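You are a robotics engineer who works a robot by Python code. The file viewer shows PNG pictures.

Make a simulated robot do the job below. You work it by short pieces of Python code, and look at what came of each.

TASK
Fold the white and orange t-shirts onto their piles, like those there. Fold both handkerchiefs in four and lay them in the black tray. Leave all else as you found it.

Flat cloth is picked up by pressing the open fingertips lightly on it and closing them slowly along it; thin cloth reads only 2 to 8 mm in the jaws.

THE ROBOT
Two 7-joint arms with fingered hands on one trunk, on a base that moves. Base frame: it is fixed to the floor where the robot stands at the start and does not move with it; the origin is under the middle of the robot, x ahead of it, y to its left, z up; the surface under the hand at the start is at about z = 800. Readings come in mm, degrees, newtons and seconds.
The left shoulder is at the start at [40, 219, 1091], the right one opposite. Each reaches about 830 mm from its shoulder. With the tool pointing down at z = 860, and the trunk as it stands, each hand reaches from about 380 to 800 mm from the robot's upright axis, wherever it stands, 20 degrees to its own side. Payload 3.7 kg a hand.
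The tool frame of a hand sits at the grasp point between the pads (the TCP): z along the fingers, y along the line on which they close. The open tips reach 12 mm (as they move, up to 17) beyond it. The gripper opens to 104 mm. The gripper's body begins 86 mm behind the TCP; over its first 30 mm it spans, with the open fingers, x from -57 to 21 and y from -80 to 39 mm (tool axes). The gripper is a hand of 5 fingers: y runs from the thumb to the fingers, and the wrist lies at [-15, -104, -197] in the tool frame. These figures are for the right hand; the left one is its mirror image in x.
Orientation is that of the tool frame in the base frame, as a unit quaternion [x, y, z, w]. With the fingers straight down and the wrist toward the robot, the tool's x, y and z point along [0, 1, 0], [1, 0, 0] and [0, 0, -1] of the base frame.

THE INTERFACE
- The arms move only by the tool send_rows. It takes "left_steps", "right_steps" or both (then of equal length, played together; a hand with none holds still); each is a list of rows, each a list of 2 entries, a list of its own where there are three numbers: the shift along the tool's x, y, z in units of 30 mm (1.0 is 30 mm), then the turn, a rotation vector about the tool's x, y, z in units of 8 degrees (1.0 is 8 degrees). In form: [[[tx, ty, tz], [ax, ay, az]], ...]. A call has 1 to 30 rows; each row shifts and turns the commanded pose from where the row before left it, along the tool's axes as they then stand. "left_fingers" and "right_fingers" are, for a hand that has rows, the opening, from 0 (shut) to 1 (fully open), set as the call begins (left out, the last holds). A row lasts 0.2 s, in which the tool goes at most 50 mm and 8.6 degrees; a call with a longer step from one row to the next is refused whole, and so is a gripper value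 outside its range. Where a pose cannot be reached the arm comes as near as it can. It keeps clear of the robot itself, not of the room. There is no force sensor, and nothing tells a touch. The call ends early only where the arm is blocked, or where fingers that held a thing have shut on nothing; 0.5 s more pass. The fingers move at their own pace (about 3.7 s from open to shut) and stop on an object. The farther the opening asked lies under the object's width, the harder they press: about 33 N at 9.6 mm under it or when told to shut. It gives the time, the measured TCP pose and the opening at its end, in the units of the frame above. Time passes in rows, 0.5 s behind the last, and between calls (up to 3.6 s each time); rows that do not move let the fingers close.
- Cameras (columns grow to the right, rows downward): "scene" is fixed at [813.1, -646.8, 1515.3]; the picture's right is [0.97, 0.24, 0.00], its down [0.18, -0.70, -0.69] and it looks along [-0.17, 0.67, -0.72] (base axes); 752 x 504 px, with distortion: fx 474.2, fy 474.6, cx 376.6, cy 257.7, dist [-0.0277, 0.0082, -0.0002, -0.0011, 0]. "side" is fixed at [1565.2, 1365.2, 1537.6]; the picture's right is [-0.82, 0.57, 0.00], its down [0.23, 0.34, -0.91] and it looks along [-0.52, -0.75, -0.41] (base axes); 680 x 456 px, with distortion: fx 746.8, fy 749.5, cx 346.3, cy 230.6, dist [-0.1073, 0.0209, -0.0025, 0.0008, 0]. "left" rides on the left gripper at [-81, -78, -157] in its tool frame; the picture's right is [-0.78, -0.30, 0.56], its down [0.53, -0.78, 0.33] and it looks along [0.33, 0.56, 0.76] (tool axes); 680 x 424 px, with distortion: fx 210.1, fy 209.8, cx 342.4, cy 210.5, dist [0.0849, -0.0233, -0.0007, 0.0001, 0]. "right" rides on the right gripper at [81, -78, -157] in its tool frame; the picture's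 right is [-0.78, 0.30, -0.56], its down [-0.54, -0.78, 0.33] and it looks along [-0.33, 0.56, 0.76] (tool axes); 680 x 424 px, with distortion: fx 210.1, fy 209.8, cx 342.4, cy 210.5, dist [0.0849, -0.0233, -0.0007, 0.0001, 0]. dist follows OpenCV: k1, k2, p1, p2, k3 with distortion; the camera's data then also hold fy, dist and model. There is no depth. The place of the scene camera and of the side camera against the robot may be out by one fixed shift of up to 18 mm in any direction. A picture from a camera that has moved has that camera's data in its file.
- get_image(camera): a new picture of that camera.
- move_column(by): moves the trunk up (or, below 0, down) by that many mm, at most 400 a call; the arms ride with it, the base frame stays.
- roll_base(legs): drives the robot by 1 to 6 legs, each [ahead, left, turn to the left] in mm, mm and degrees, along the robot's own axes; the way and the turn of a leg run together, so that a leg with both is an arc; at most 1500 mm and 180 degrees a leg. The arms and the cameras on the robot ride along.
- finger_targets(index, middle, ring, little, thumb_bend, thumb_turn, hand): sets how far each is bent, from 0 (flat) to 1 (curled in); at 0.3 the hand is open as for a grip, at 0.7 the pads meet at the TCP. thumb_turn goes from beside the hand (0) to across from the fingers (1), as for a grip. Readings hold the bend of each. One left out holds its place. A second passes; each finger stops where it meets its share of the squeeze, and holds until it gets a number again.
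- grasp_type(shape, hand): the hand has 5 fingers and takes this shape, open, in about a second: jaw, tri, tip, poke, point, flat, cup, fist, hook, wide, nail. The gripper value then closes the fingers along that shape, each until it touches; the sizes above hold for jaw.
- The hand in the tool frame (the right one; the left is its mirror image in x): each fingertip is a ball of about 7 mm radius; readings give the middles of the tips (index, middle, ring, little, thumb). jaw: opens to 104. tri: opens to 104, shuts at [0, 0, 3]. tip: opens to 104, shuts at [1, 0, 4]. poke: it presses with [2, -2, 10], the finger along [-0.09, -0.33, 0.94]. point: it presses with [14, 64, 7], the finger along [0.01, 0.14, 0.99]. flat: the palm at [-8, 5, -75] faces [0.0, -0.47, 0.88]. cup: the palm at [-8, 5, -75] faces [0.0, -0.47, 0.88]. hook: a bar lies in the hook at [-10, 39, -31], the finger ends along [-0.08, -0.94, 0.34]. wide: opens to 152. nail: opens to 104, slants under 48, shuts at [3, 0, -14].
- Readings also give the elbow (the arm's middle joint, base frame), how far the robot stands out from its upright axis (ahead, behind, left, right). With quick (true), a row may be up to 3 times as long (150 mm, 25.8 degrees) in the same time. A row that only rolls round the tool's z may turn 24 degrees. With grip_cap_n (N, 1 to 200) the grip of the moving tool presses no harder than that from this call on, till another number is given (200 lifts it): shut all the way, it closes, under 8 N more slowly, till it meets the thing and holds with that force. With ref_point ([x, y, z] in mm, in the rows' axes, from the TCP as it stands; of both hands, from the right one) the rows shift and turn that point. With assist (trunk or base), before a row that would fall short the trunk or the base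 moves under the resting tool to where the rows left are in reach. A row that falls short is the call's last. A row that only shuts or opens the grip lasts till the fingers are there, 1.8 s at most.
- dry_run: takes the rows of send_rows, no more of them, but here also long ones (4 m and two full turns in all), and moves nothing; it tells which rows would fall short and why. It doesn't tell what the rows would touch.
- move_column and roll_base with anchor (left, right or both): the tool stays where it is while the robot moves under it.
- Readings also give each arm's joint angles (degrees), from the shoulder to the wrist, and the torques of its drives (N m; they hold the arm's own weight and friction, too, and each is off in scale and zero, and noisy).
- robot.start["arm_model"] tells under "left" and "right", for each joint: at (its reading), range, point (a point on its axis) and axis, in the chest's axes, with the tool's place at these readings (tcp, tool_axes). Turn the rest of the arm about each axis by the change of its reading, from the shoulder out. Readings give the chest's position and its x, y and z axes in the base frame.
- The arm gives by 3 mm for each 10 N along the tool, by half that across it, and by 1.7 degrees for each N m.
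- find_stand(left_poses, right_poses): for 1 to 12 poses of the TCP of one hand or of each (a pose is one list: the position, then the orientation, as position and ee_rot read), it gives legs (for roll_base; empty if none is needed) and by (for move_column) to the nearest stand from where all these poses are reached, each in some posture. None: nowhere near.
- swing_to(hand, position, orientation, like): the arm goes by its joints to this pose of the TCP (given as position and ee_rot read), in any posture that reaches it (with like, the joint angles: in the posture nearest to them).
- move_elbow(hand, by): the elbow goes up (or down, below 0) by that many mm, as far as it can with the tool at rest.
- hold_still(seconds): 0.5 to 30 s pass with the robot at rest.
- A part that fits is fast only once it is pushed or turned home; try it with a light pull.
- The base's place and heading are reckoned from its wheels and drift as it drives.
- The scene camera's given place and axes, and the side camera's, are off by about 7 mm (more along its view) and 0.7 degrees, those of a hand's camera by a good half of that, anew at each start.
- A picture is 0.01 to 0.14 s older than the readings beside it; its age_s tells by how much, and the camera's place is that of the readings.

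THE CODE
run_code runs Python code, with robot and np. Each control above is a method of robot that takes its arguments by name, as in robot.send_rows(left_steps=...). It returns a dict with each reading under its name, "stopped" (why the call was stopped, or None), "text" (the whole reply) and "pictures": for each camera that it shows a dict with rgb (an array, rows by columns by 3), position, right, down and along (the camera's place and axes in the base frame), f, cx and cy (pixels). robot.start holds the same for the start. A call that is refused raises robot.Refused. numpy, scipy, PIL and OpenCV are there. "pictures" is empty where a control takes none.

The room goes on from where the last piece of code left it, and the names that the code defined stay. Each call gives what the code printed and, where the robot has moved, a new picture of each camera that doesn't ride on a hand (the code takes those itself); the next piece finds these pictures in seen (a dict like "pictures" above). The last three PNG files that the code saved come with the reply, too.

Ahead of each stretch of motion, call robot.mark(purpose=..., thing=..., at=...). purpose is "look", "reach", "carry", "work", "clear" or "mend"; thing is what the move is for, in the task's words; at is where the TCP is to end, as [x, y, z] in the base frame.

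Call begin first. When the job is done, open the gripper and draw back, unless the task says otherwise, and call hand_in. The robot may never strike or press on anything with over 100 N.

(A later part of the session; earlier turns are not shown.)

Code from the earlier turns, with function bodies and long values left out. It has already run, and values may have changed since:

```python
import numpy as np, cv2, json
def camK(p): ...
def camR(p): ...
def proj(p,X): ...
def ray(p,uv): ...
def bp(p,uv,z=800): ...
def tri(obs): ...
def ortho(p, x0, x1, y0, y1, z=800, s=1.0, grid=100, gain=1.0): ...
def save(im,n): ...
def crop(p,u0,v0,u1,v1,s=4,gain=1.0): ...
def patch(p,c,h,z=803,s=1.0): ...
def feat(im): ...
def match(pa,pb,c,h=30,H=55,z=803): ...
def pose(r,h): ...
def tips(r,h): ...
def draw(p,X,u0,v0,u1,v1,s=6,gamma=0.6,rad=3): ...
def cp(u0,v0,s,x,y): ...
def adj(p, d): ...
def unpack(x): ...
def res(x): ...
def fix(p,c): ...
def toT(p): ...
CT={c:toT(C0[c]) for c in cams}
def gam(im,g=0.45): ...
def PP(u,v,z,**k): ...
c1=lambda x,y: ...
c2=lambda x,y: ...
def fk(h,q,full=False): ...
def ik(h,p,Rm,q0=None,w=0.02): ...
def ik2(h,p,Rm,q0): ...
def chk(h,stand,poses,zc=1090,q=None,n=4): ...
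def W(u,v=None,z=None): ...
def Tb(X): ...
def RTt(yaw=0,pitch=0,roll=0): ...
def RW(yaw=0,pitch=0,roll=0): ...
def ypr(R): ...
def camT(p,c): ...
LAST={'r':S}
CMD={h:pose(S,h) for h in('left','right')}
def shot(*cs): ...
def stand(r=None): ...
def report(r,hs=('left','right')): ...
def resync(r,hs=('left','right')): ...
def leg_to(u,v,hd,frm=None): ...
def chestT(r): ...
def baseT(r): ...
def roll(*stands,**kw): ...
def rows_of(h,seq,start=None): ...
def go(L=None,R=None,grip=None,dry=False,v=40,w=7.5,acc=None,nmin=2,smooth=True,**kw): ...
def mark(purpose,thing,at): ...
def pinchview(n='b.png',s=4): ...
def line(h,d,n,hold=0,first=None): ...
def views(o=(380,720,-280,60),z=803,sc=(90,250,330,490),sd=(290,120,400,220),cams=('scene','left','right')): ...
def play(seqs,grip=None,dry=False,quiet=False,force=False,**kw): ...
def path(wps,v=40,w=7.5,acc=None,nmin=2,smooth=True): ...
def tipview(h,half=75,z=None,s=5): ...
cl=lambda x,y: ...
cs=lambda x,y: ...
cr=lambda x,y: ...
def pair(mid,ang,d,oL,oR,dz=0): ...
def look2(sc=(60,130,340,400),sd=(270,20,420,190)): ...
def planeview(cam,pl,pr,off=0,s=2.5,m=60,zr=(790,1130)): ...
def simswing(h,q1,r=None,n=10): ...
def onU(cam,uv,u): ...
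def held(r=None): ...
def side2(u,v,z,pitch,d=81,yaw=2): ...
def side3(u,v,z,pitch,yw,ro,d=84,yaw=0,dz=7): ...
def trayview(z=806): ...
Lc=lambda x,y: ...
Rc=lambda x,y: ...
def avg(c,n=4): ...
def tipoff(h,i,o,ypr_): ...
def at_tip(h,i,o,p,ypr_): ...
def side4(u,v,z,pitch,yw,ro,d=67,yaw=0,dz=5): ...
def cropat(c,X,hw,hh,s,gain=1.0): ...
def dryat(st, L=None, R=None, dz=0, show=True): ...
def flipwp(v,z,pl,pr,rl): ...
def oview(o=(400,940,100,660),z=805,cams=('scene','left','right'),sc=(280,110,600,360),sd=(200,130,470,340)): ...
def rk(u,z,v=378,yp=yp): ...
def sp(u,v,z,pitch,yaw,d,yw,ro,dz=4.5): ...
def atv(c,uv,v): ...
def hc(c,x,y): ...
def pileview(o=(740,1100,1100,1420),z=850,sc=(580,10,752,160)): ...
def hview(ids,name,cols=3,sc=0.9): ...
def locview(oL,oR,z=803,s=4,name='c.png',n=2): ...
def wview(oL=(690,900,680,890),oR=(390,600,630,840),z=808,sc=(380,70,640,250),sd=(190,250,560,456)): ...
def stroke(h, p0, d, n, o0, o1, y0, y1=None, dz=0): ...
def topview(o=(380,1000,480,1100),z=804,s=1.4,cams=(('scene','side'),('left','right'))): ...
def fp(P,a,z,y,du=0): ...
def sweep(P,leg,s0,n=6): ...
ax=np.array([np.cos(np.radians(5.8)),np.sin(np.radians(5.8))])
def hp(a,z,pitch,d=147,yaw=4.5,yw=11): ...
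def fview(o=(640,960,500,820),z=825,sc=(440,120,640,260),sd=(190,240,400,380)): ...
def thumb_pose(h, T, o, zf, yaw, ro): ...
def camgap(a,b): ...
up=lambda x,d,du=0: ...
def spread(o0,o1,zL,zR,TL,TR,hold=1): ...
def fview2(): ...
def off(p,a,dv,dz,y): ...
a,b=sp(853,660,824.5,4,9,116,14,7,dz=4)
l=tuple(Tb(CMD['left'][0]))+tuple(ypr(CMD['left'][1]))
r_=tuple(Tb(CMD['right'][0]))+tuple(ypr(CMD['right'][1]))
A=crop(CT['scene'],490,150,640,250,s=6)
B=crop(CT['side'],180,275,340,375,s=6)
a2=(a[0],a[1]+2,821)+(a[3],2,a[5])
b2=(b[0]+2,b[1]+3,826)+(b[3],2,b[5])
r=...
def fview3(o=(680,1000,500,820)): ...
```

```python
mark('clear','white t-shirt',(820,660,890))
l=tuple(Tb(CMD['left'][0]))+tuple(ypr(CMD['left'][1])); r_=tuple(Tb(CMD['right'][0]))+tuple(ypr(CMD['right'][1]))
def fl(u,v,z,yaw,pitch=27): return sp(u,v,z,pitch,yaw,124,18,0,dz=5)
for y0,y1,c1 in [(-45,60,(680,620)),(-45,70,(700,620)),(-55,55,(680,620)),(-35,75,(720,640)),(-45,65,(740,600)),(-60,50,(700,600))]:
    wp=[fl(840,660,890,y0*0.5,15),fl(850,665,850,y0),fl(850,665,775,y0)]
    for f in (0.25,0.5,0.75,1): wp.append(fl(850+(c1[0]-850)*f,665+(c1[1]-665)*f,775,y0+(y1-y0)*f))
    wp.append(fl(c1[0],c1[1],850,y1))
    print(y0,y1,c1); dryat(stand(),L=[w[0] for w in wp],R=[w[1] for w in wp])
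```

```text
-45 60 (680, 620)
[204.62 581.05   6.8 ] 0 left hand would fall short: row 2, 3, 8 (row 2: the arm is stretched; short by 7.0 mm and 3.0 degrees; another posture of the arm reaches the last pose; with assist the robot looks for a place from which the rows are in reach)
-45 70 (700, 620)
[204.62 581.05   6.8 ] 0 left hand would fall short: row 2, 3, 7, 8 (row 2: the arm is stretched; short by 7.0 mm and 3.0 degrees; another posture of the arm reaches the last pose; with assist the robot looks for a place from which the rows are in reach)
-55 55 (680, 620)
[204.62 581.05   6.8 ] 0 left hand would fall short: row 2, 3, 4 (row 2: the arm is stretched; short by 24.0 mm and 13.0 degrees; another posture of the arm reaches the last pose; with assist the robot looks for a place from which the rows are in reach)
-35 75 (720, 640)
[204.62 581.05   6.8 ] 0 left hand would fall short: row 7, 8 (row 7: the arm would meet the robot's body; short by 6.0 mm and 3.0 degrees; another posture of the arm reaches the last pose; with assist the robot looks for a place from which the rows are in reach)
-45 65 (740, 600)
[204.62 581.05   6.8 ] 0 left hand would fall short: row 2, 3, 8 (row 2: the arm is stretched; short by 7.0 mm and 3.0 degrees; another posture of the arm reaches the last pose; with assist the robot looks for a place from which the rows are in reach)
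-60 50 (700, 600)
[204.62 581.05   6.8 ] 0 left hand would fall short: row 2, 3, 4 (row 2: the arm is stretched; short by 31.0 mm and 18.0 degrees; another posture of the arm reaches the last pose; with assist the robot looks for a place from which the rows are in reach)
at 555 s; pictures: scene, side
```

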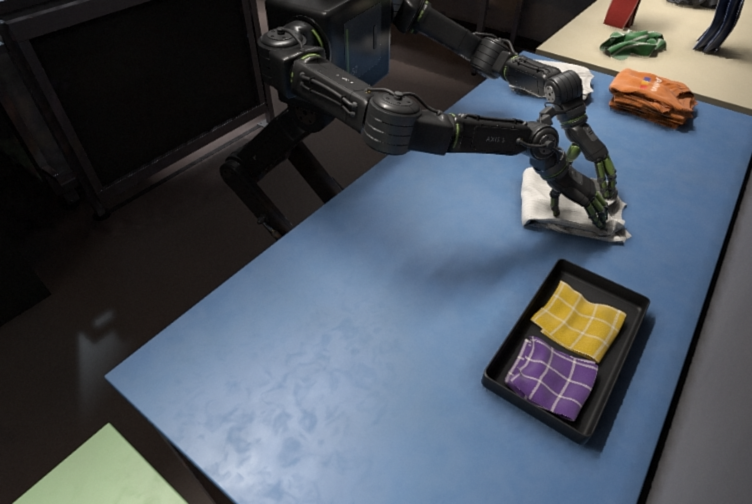

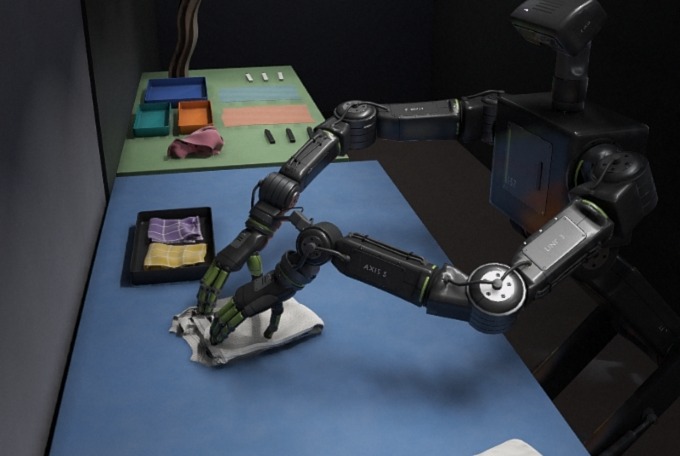

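```python
for y0,y1,c1 in [(-38,75,(720,720)),(-38,85,(700,780)),(-38,80,(740,760)),(-38,90,(720,820)),(-38,68,(720,660))]:
    wp=[fl(820,660,890,y0*0.5,15),fl(850,665,830,y0),fl(850,665,775,y0)]
    for f in (0.2,0.4,0.6,0.8,1): wp.append(fl(850+(c1[0]-850)*f,665+(c1[1]-665)*f,775,y0+(y1-y0)*f))
    wp.append(fl(c1[0],c1[1],820,y1))
    print(y0,y1,c1); dryat(stand(),L=[w[0] for w in wp],R=[w[1] for w in wp])
qL=LAST['r']['left_joint angles']; qR=LAST['r']['right_joint angles']
y0,y1,c1=(-38,80,(740,760))
wp=[fl(820,660,890,y0*0.5,15),fl(850,665,775,y0)]+[fl(850+(c1[0]-850)*f,665+(c1[1]-665)*f,775,y0+(y1-y0)*f) for f in (0.33,0.66,1)]
chk('left',stand(),[tuple(np.round(w[0]).astype(int).tolist()) for w in wp],q=qL); chk('right',stand(),[tuple(np.round(w[1]).astype(int).tolist()) for w in wp],q=qR)
```

```text
-38 75 (720, 720)
[204.62 581.05   6.8 ] 0 left hand would fall short: row 3 (row 3: the arm is stretched; short by 16.0 mm and 0.0 degrees; another posture of the arm reaches the last pose; with assist the robot looks for a place from which the rows are in reach)
-38 85 (700, 780)
[204.62 581.05   6.8 ] 0 left hand would fall short: row 3 (row 3: the arm is stretched; short by 16.0 mm and 0.0 degrees; another posture of the arm reaches the last pose; with assist the robot looks for a place from which the rows are in reach)
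right hand would fall short: row 8 (row 8: the arm is stretched; short by 9.0 mm and 4.0 degrees; another posture of the arm reaches the last pose; with assist the robot looks for a place from which the rows are in reach)
-38 80 (740, 760)
[204.62 581.05   6.8 ] 0 left hand would fall short: row 3 (row 3: the arm is stretched; short by 16.0 mm and 0.0 degrees; another posture of the arm reaches the last pose; with assist the robot looks for a place from which the rows are in reach)
right hand would fall short: row 8, 9 (row 8: the arm is stretched; short by 15.0 mm and 8.0 degrees; the last pose is in reach with the trunk moved by -150.0 mm; with assist the robot looks for a place from which the rows are in reach)
-38 90 (720, 820)
[204.62 581.05   6.8 ] 0 left hand would fall short: row 3 (row 3: the arm is stretched; short by 16.0 mm and 0.0 degrees; another posture of the arm reaches the last pose; with assist the robot looks for a place from which the rows are in reach)
right hand would fall short: row 8, 9 (row 8: the arm is stretched; short by 47.0 mm and 20.0 degrees; no clear posture reaches the last pose from here; it does with the base 200.0 mm ahead and 0.0 to the left; with assist the robot looks for a place from which the rows are in reach)
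-38 68 (720, 660)
[204.62 581.05   6.8 ] 0 left hand would fall short: row 3 (row 3: the arm is stretched; short by 16.0 mm and 0.0 degrees; another posture of the arm reaches the last pose; with assist the robot looks for a place from which the rows are in reach)
l (840, 719, 888, -37, 15, 0) err 0(0) mm 0 deg [ 69  26 -60  73  70 -51  -6] el [314 346 995] wr [ 548  178 1052]
l (888, 714, 772, -56, 27, 0) err 3(3) mm 1 deg [ 69   3 -47   8 115 -56 -92] el [340 220 992] wr [619 219 901]
l (813, 758, 772, -17, 27, 0) err 0(0) mm 0 deg [ 38  28 -45  88  24 -37  23] el [224 358 873] wr [464 191 900]
l (738, 775, 772, 22, 27, 0) err 0(0) mm 0 deg [ 32  24 -54 105 -20 -81  70] el [207 332 846] wr [372  96 900]
l (679, 771, 772, 62, 27, 0) err 0(0) mm 0 deg [  20   -8  -36   93  -61 -104   70] el [161 164 803] wr [377  -9 900]
r (800, 601, 892, -1, 15, 0) err 0(0) mm 0 deg [ 87  22 -92  95  35 -81  87] el [ 339 -319 1074] wr [ 441  -45 1056]
r (812, 616, 778, -20, 27, 0) err 0(0) mm 0 deg [  74    6 -103   76   16  -92  111] el [ 342 -230  999] wr [438  32 906]
r (815, 634, 778, 19, 27, 0) err 0(0) mm 0 deg [  81   21 -112   89    5  -53  103] el [ 335 -316 1035] wr [437 -73 906]
r (817, 680, 778, 58, 27, 0) err 0(0) mm 0 deg [  81   21 -111   70   -5    0   95] el [ 335 -317 1035] wr [ 517 -126  906]
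r (801, 749, 778, 98, 27, 0) err 11(11) mm 3 deg [  73   -9 -103    8  -14   65   80] el [ 334 -151  998] wr [608 -88 911]
at 555 s; pictures: scene, side
```

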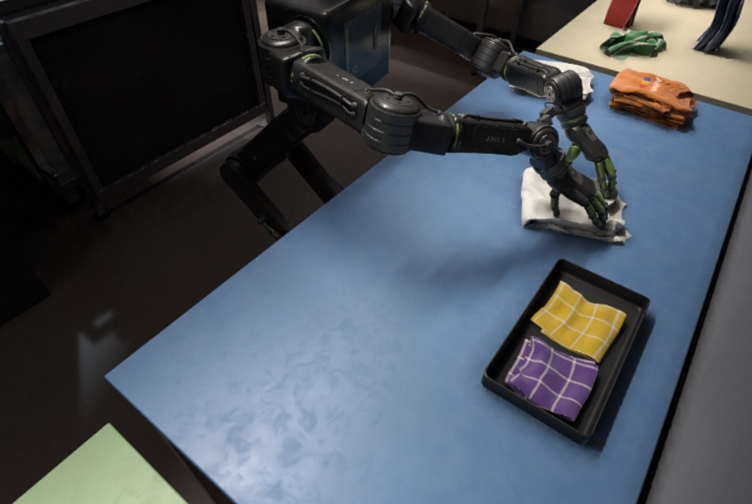

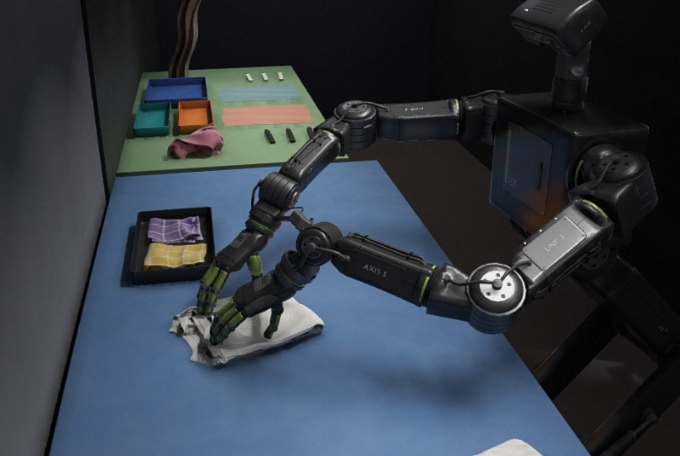

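```python
for y1,c1 in [(110,(680,640)),(120,(660,640)),(125,(680,600))]:
    wp=[(800,620,900,0,15,0),(850,665,850,-35,27,0),(850,665,778,-35,27,0)]+[(850+(c1[0]-850)*f,665+(c1[1]-665)*f,778,-35+(y1+35)*f,27,0) for f in (0.2,0.4,0.6,0.8,1)]+[(c1[0],c1[1],850,y1,27,0)]
    dryat(stand(),R=wp)
mark('reach','white t-shirt',(850,665,850))
go(L=[up(l,30,-2),(800,780,900,-12,5,-5),(720,880,915,-20,5,-3)],R=[up(r_,30,-2),(850,615,890,10,10,4),(845,640,905,-12,18,0)],v=30,w=5)
for c in ('scene','side','left','right'): avg(c,3)
o=(680,1040,480,840)
save(np.hstack([ortho(CT[c],*o,z=815,s=2.5,grid=50) for c in ('scene','side')]),'a.png')
save(np.hstack([ortho(CT[c],*o,z=815,s=2.5,grid=50) for c in ('left','right')]),'c.png')
save(gam(cv2.resize(np.vstack([CT['left']['rgb'],CT['right']['rgb']]),None,fx=1.7,fy=1.7,interpolation=cv2.INTER_CUBIC),1.3),'b.png')
```

```text
[204.62 581.05   6.8 ] 0 right hand would fall short: row 2, 3 (row 2: the arm would meet the other arm; short by 21.0 mm and 9.0 degrees; another posture of the arm reaches the last pose; with assist the robot looks for a place from which the rows are in reach)
[204.62 581.05   6.8 ] 0 right hand would fall short: row 2, 3 (row 2: the arm would meet the other arm; short by 21.0 mm and 9.0 degrees; another posture of the arm reaches the last pose; with assist the robot looks for a place from which the rows are in reach)
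[204.62 581.05   6.8 ] 0 right hand would fall short: row 2, 3 (row 2: the arm would meet the other arm; short by 21.0 mm and 9.0 degrees; another posture of the arm reaches the last pose; with assist the robot looks for a place from which the rows are in reach)
left [720.8 880.8 915.3] ypr [-20.    5.   -3.2] dev [0.8 0.8 0.3] grip 78.9 q [ 60  53 -45 100  70 -70  12] tipz [927.5 920.4 925.3 943.  910.9]
right [845.4 640.4 905.1] ypr [-11.7  18.2  -0.3] dev [0.4 0.4 0.1] grip 81.2 q [  98    6 -108   76   46  -78   99] tipz [933.3 928.2 932.8 946.1 895.7]
t 558.9 stand [204.6 581.1   6.8] chest z 1089.7
at 559 s; pictures: scene, side, a.png, c.png, b.png
```

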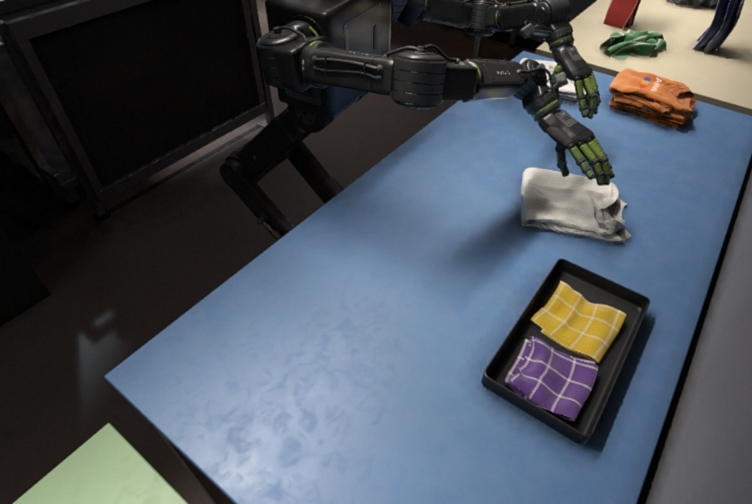

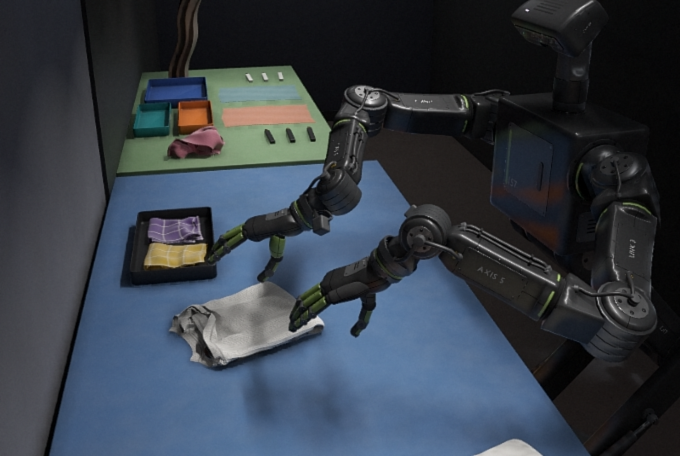

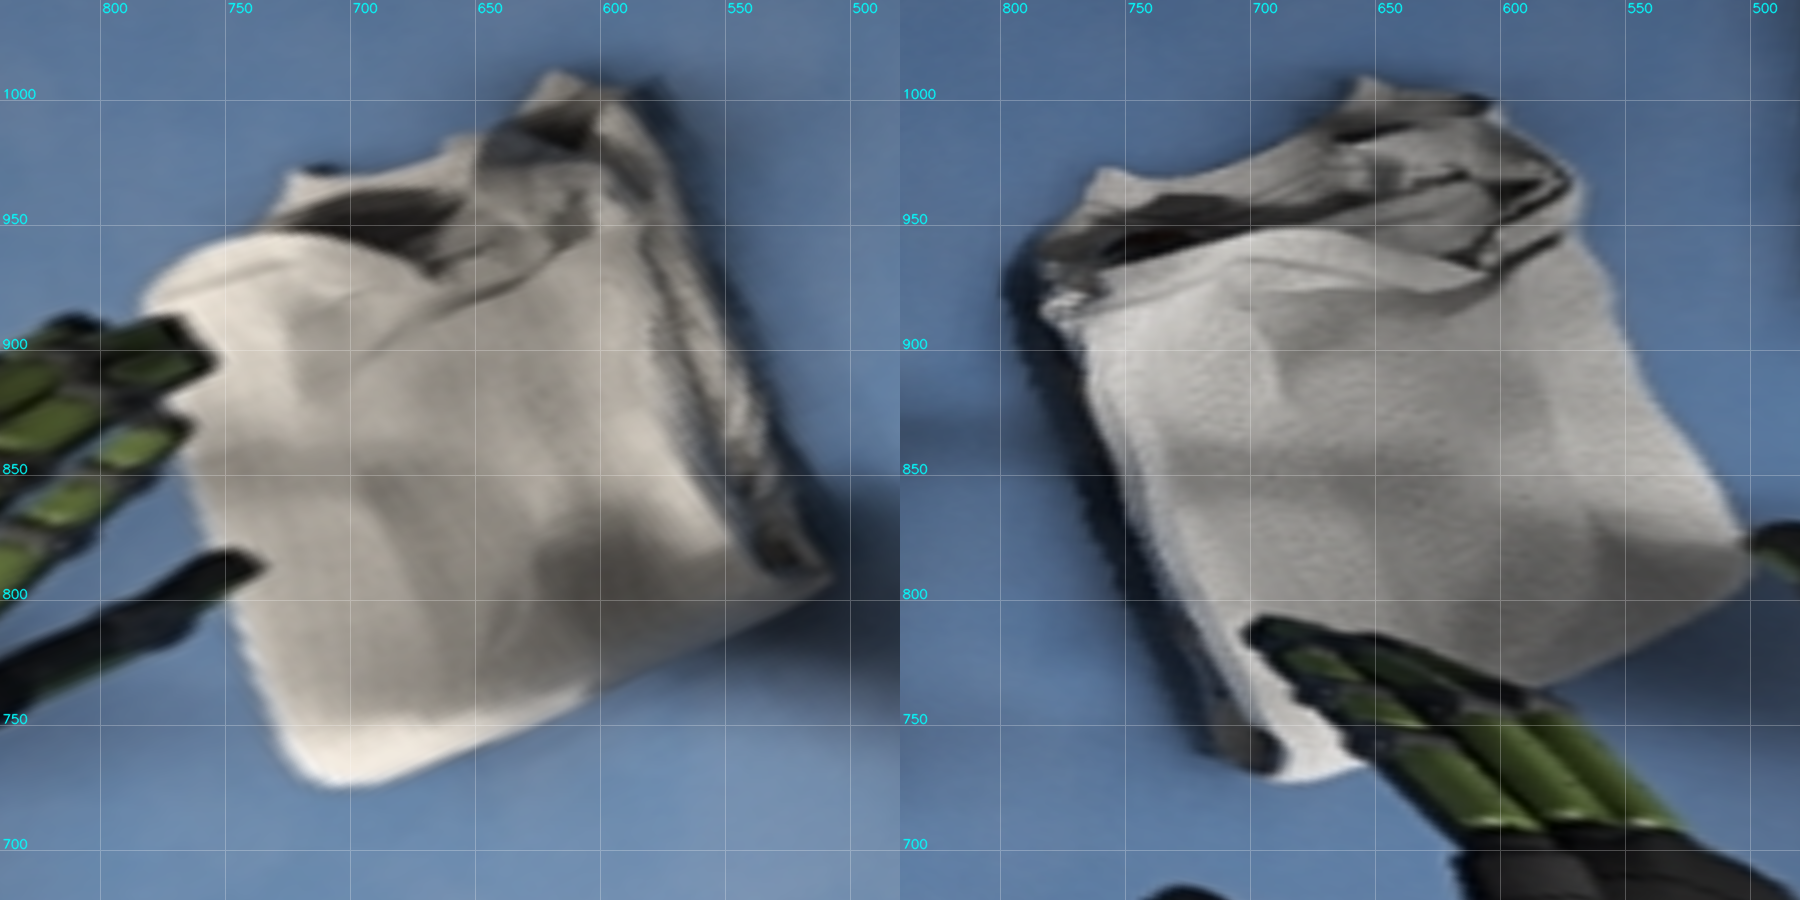

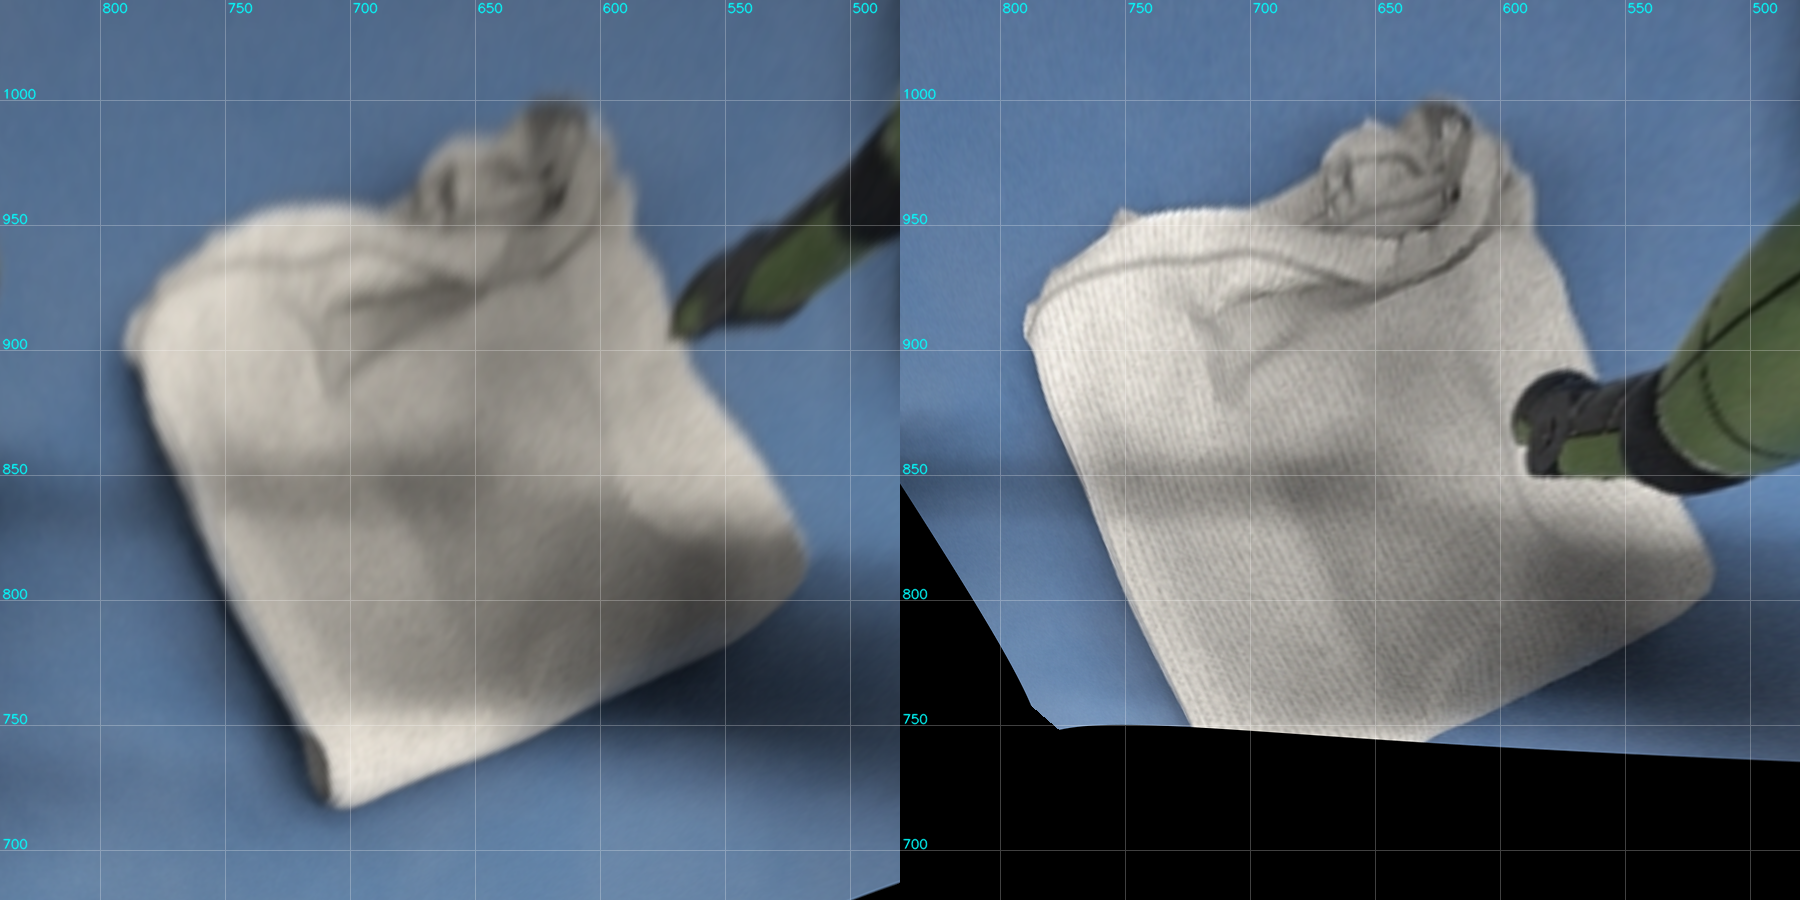

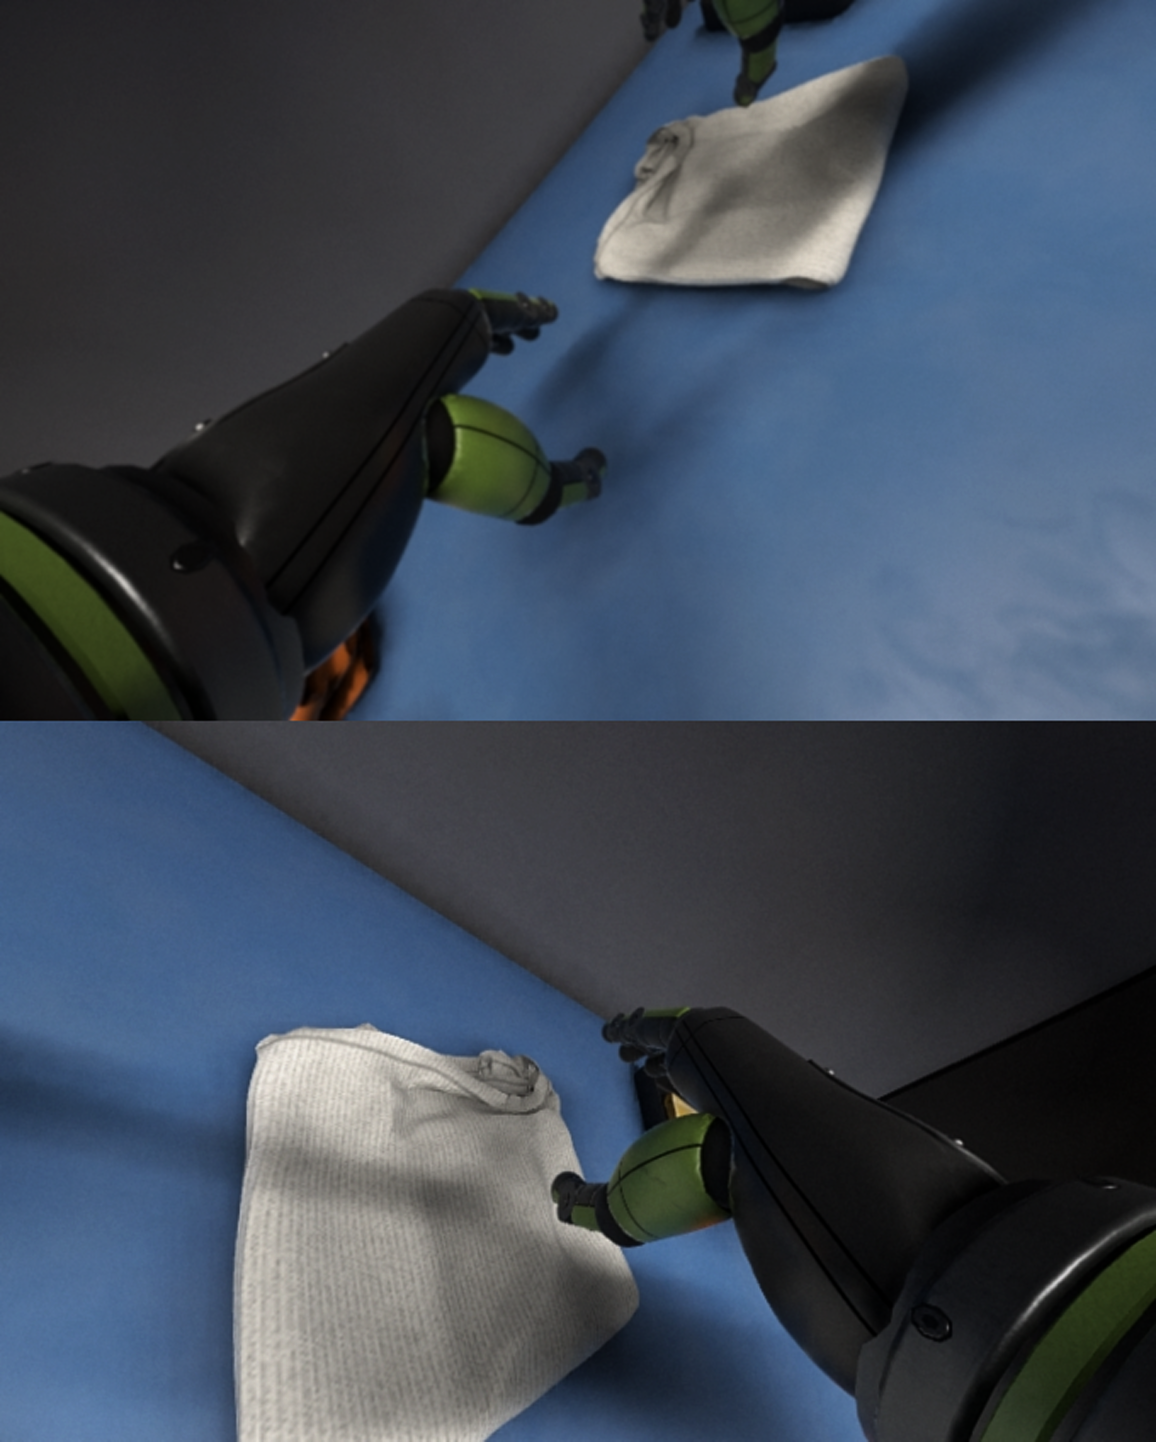

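```python
r=robot.grasp_type(shape='flat',hand='right'); LAST['r']=r; resync(r,['right'])
mark('work','white t-shirt',(690,640,778))
go(R=[(868,650,835,-26,25,0),(878,654,797,-28,27,0),(884,657,780,-28,27,0)],v=22,w=5)
print(np.array([Tb(t) for t in tips(LAST['r'],'right')]).round(1).tolist())
def sview(sc=(440,110,660,270),sd=(160,240,400,400),s=4):
    avg('scene',2); avg('side',2); shot('left','right')
    A=crop(CT['scene'],*sc,s=s); B=crop(CT['side'],*sd,s=s); n=min(len(A),len(B))
    save(np.hstack([gam(A,0.8)[:n],gam(B,0.7)[:n]]),'a.png')
    save(gam(cv2.resize(np.vstack([CT['left']['rgb'],CT['right']['rgb']]),None,fx=1.5,fy=1.5,interpolation=cv2.INTER_CUBIC),1.1),'b.png')
sview()
```

```text
right [884.5 656.9 780.2] ypr [-28.   26.7   0.2] dev [ 0.5 -0.1  0.2] grip 96.0 q [ 72 -16 -97  30  17 -76 102] tipz [845.7 845.5 845.5 846.2 847.8]
t 562.3 stand [204.6 581.1   6.8] chest z 1090.4
[[956.0, 632.1, 845.7], [955.0, 607.1, 845.5], [936.8, 591.5, 845.5], [903.1, 584.2, 846.2], [929.8, 677.9, 847.8]]
at 562 s; pictures: scene, side, a.png, b.png
```

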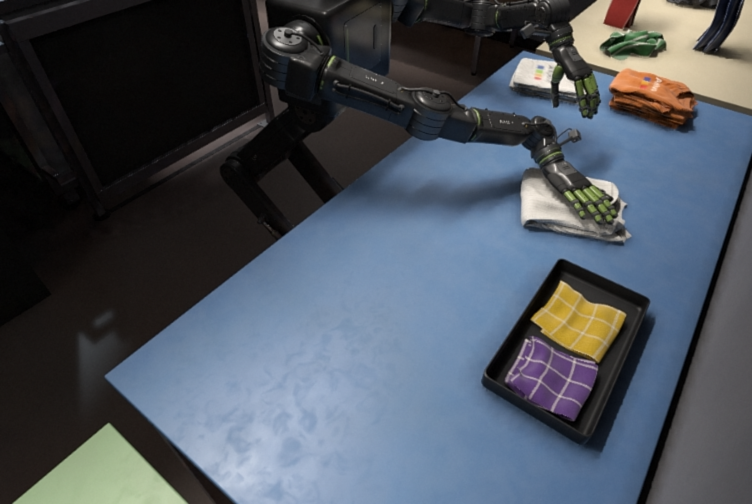

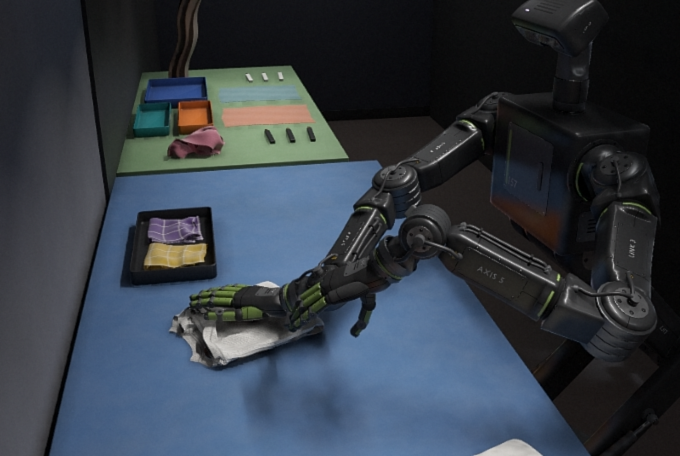

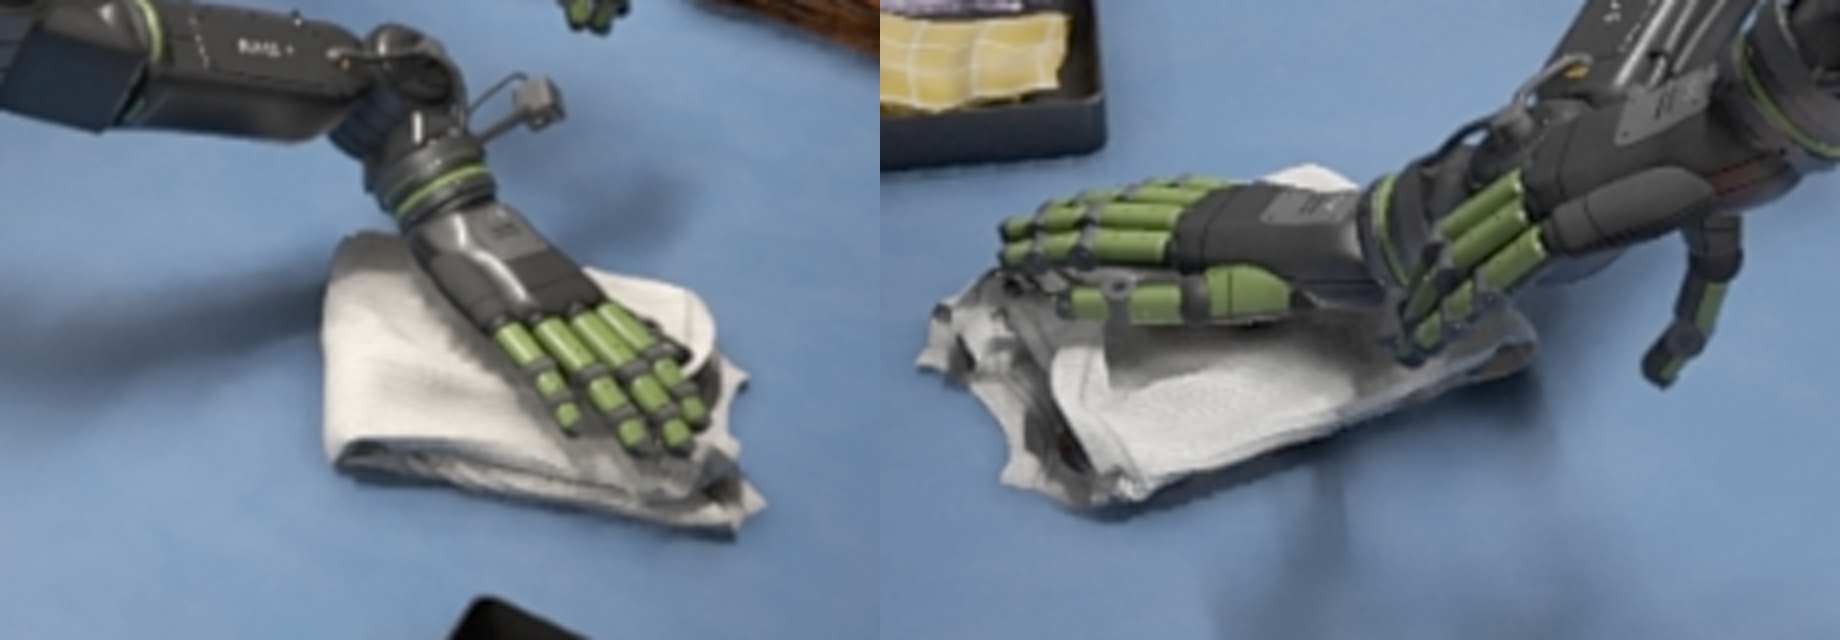

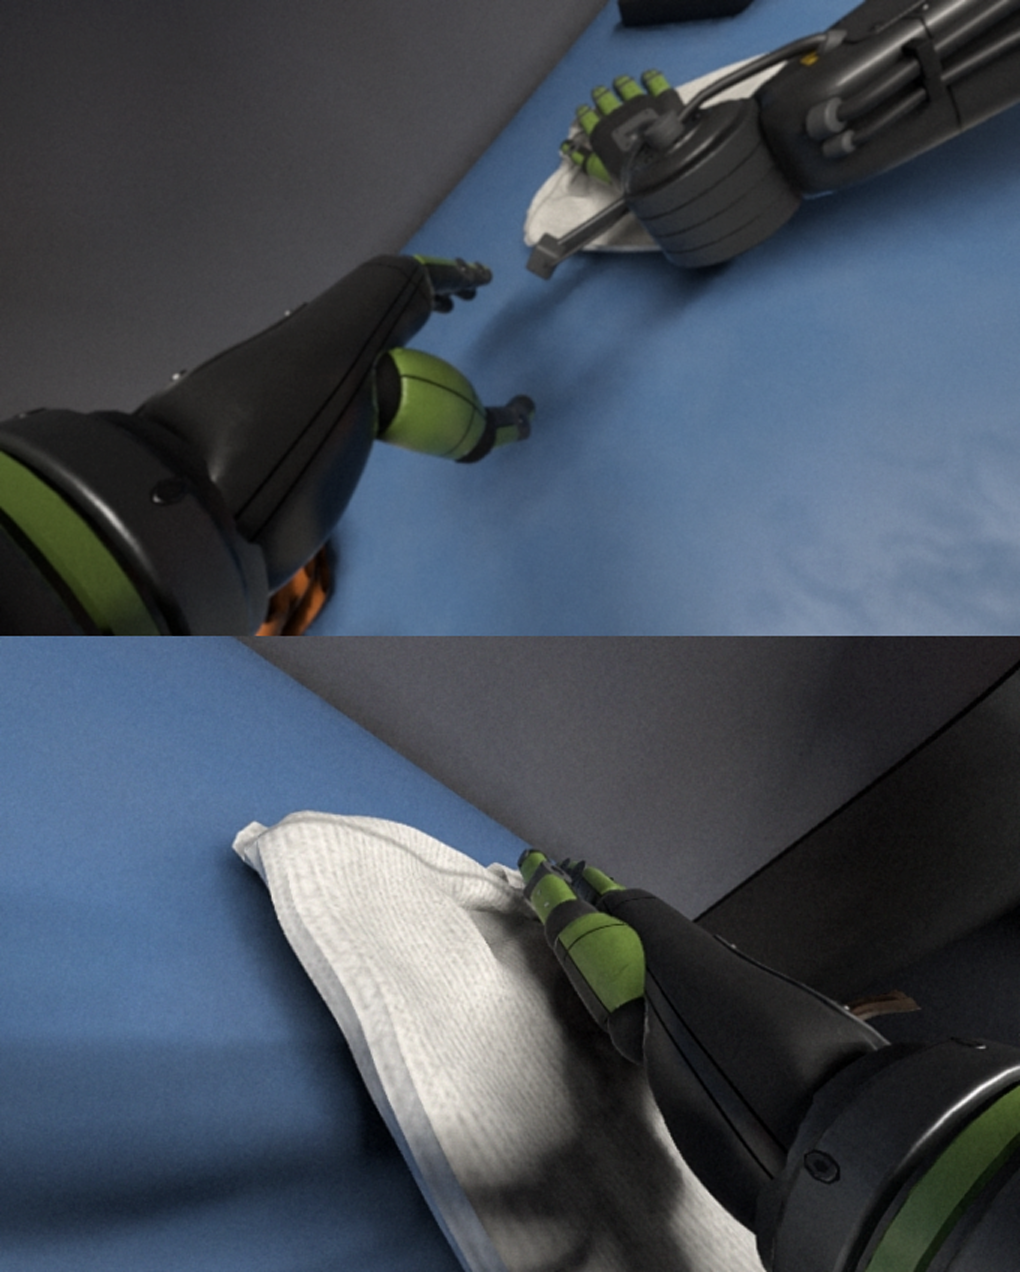

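```python
go(R=[(882,656,763,-27,26,0)],v=8,w=3)
print(np.array([Tb(t) for t in tips(LAST['r'],'right')]).round(1).tolist(), Tb(np.array(LAST['r']['right_elbow'])).round())
sview()
```

```text
right [882.3 656.9 763. ] ypr [-27.2  25.8   0.1] dev [0.3 0.9 0. ] grip 96.0 q [ 70 -16 -97  28  16 -74 102] tipz [827.3 826.8 827.  828.2 830. ]
t 563.7 stand [204.6 581.1   6.8] chest z 1090.4
[[955.2, 632.7, 827.3], [954.6, 607.6, 826.8], [936.6, 591.8, 827.0], [903.0, 584.1, 828.2], [928.4, 678.1, 830.0]] [531. 512. 987.]
at 564 s; pictures: scene, side, a.png, b.png
```

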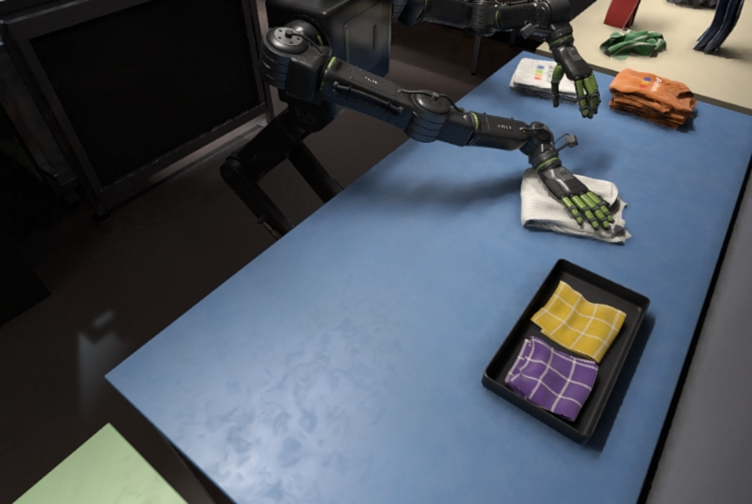

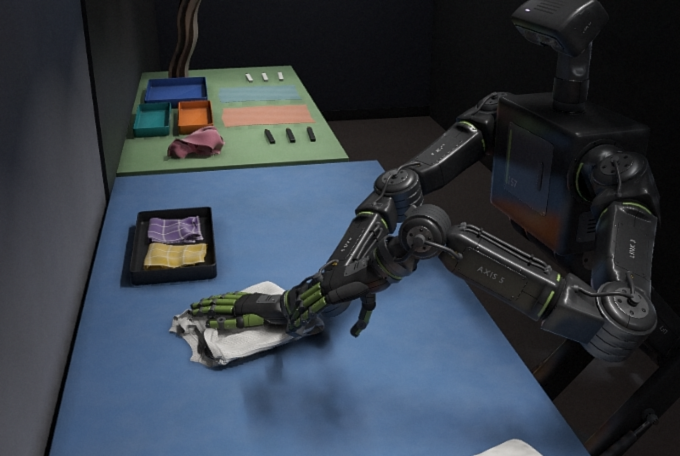

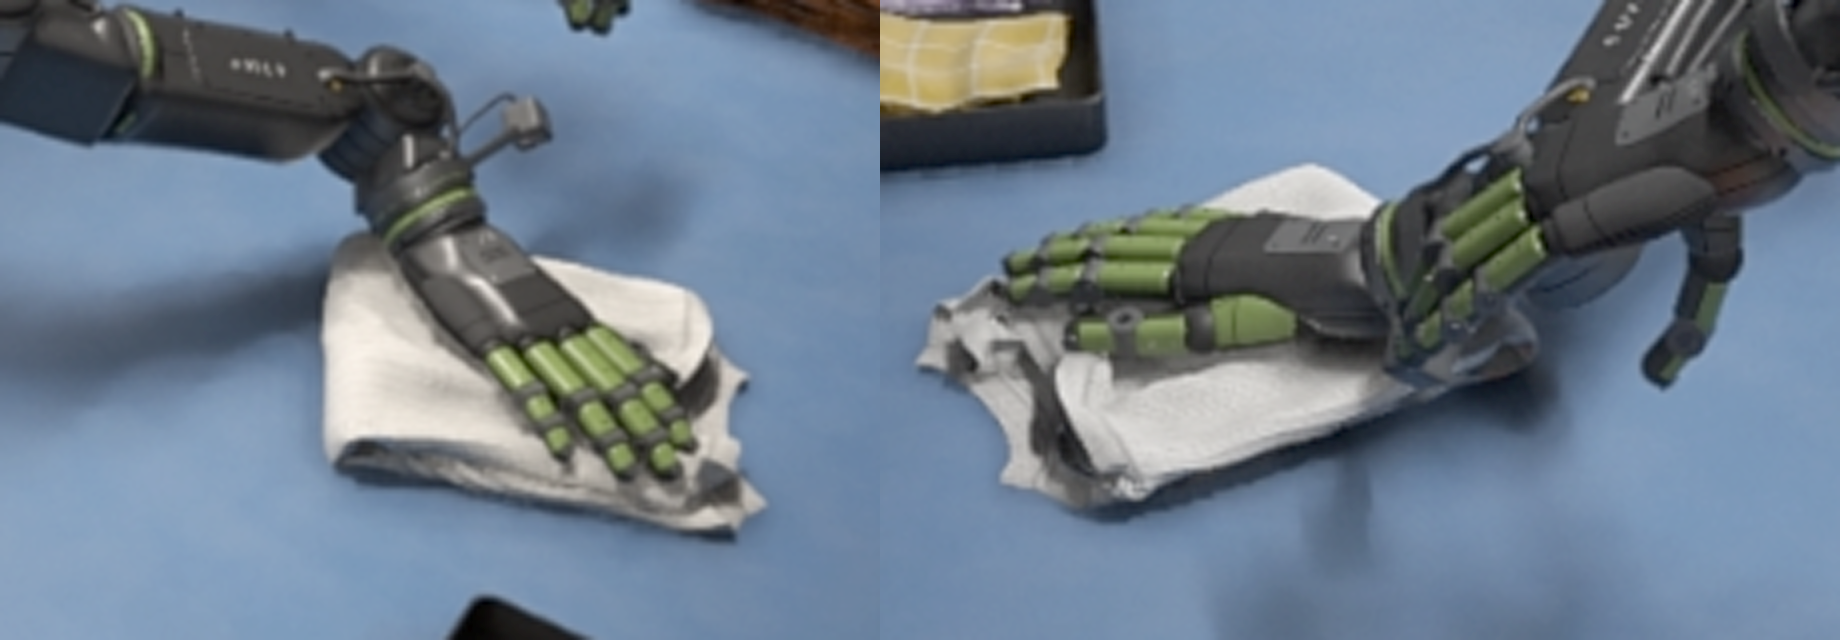

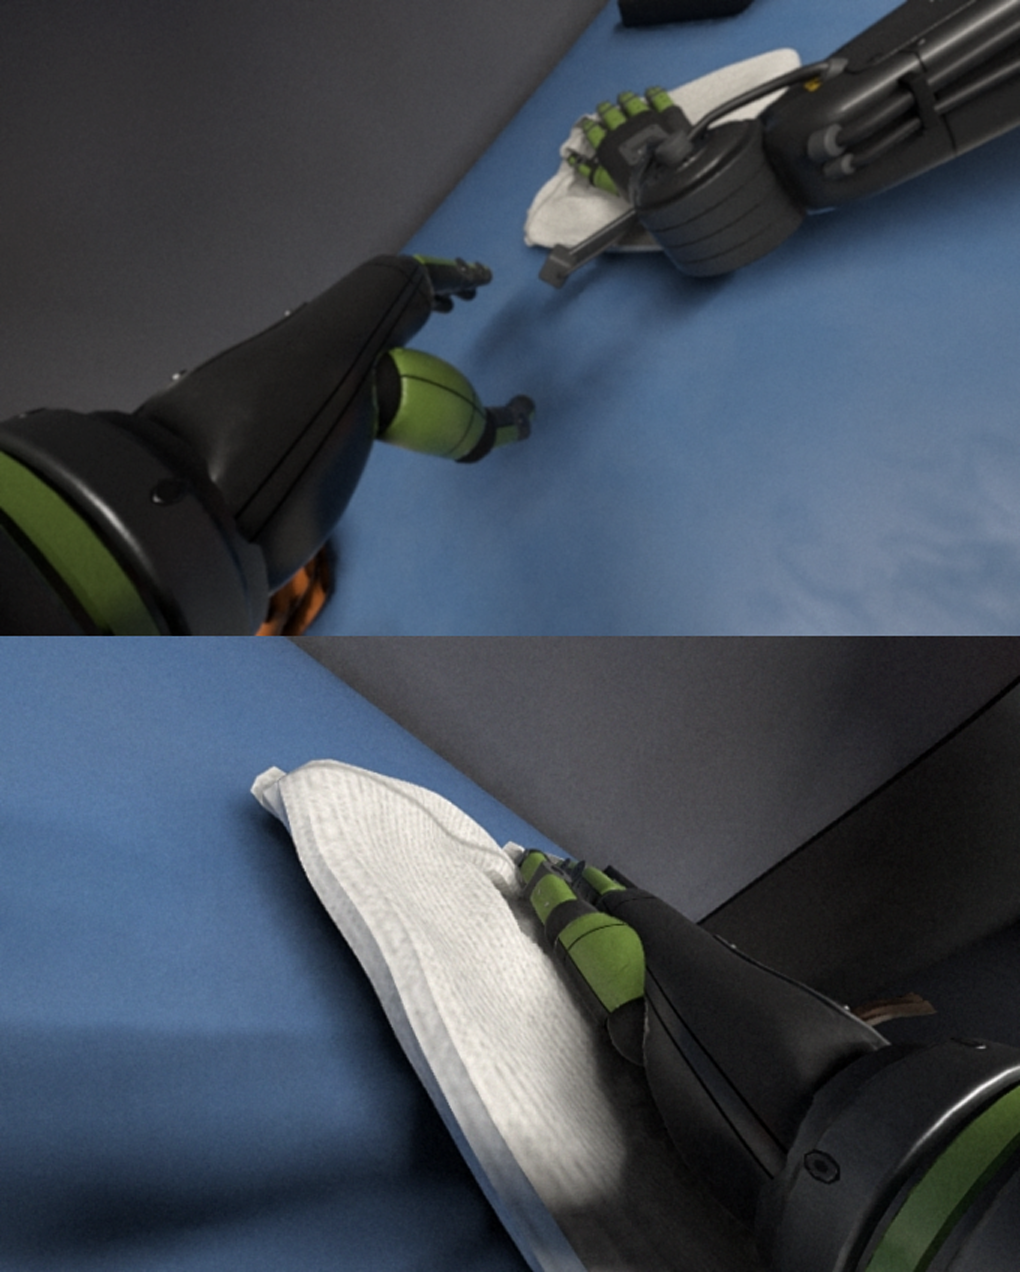

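```python
E0=np.array([882,656.]); E1=np.array([660,660.]); Y0,Y1=-27,118
def spn(f,z=758.5): p=E0+(E1-E0)*f; return (p[0],p[1],z,Y0+(Y1-Y0)*f,26.5,0)
go(R=[spn(0.0),spn(0.15),spn(0.3),spn(0.5),spn(0.75),spn(1)],v=20,w=5,dry=True)
go(R=[spn(0.0),spn(0.15),spn(0.3)],v=14,w=4.5)
sview()
```

```text
32 rows: every row is in reach
right [815.1 656.8 759.1] ypr [16.5 26.4 -0.1] dev [-0.3 -0.4  0.6] grip 96.0 q [ 69  18 -98  84   2 -56  92] tipz [824.2 823.9 824.  824.9 826.3]
t 566.5 stand [204.6 581.1   6.8] chest z 1090.1
at 566 s; pictures: scene, side, a.png, b.png
```

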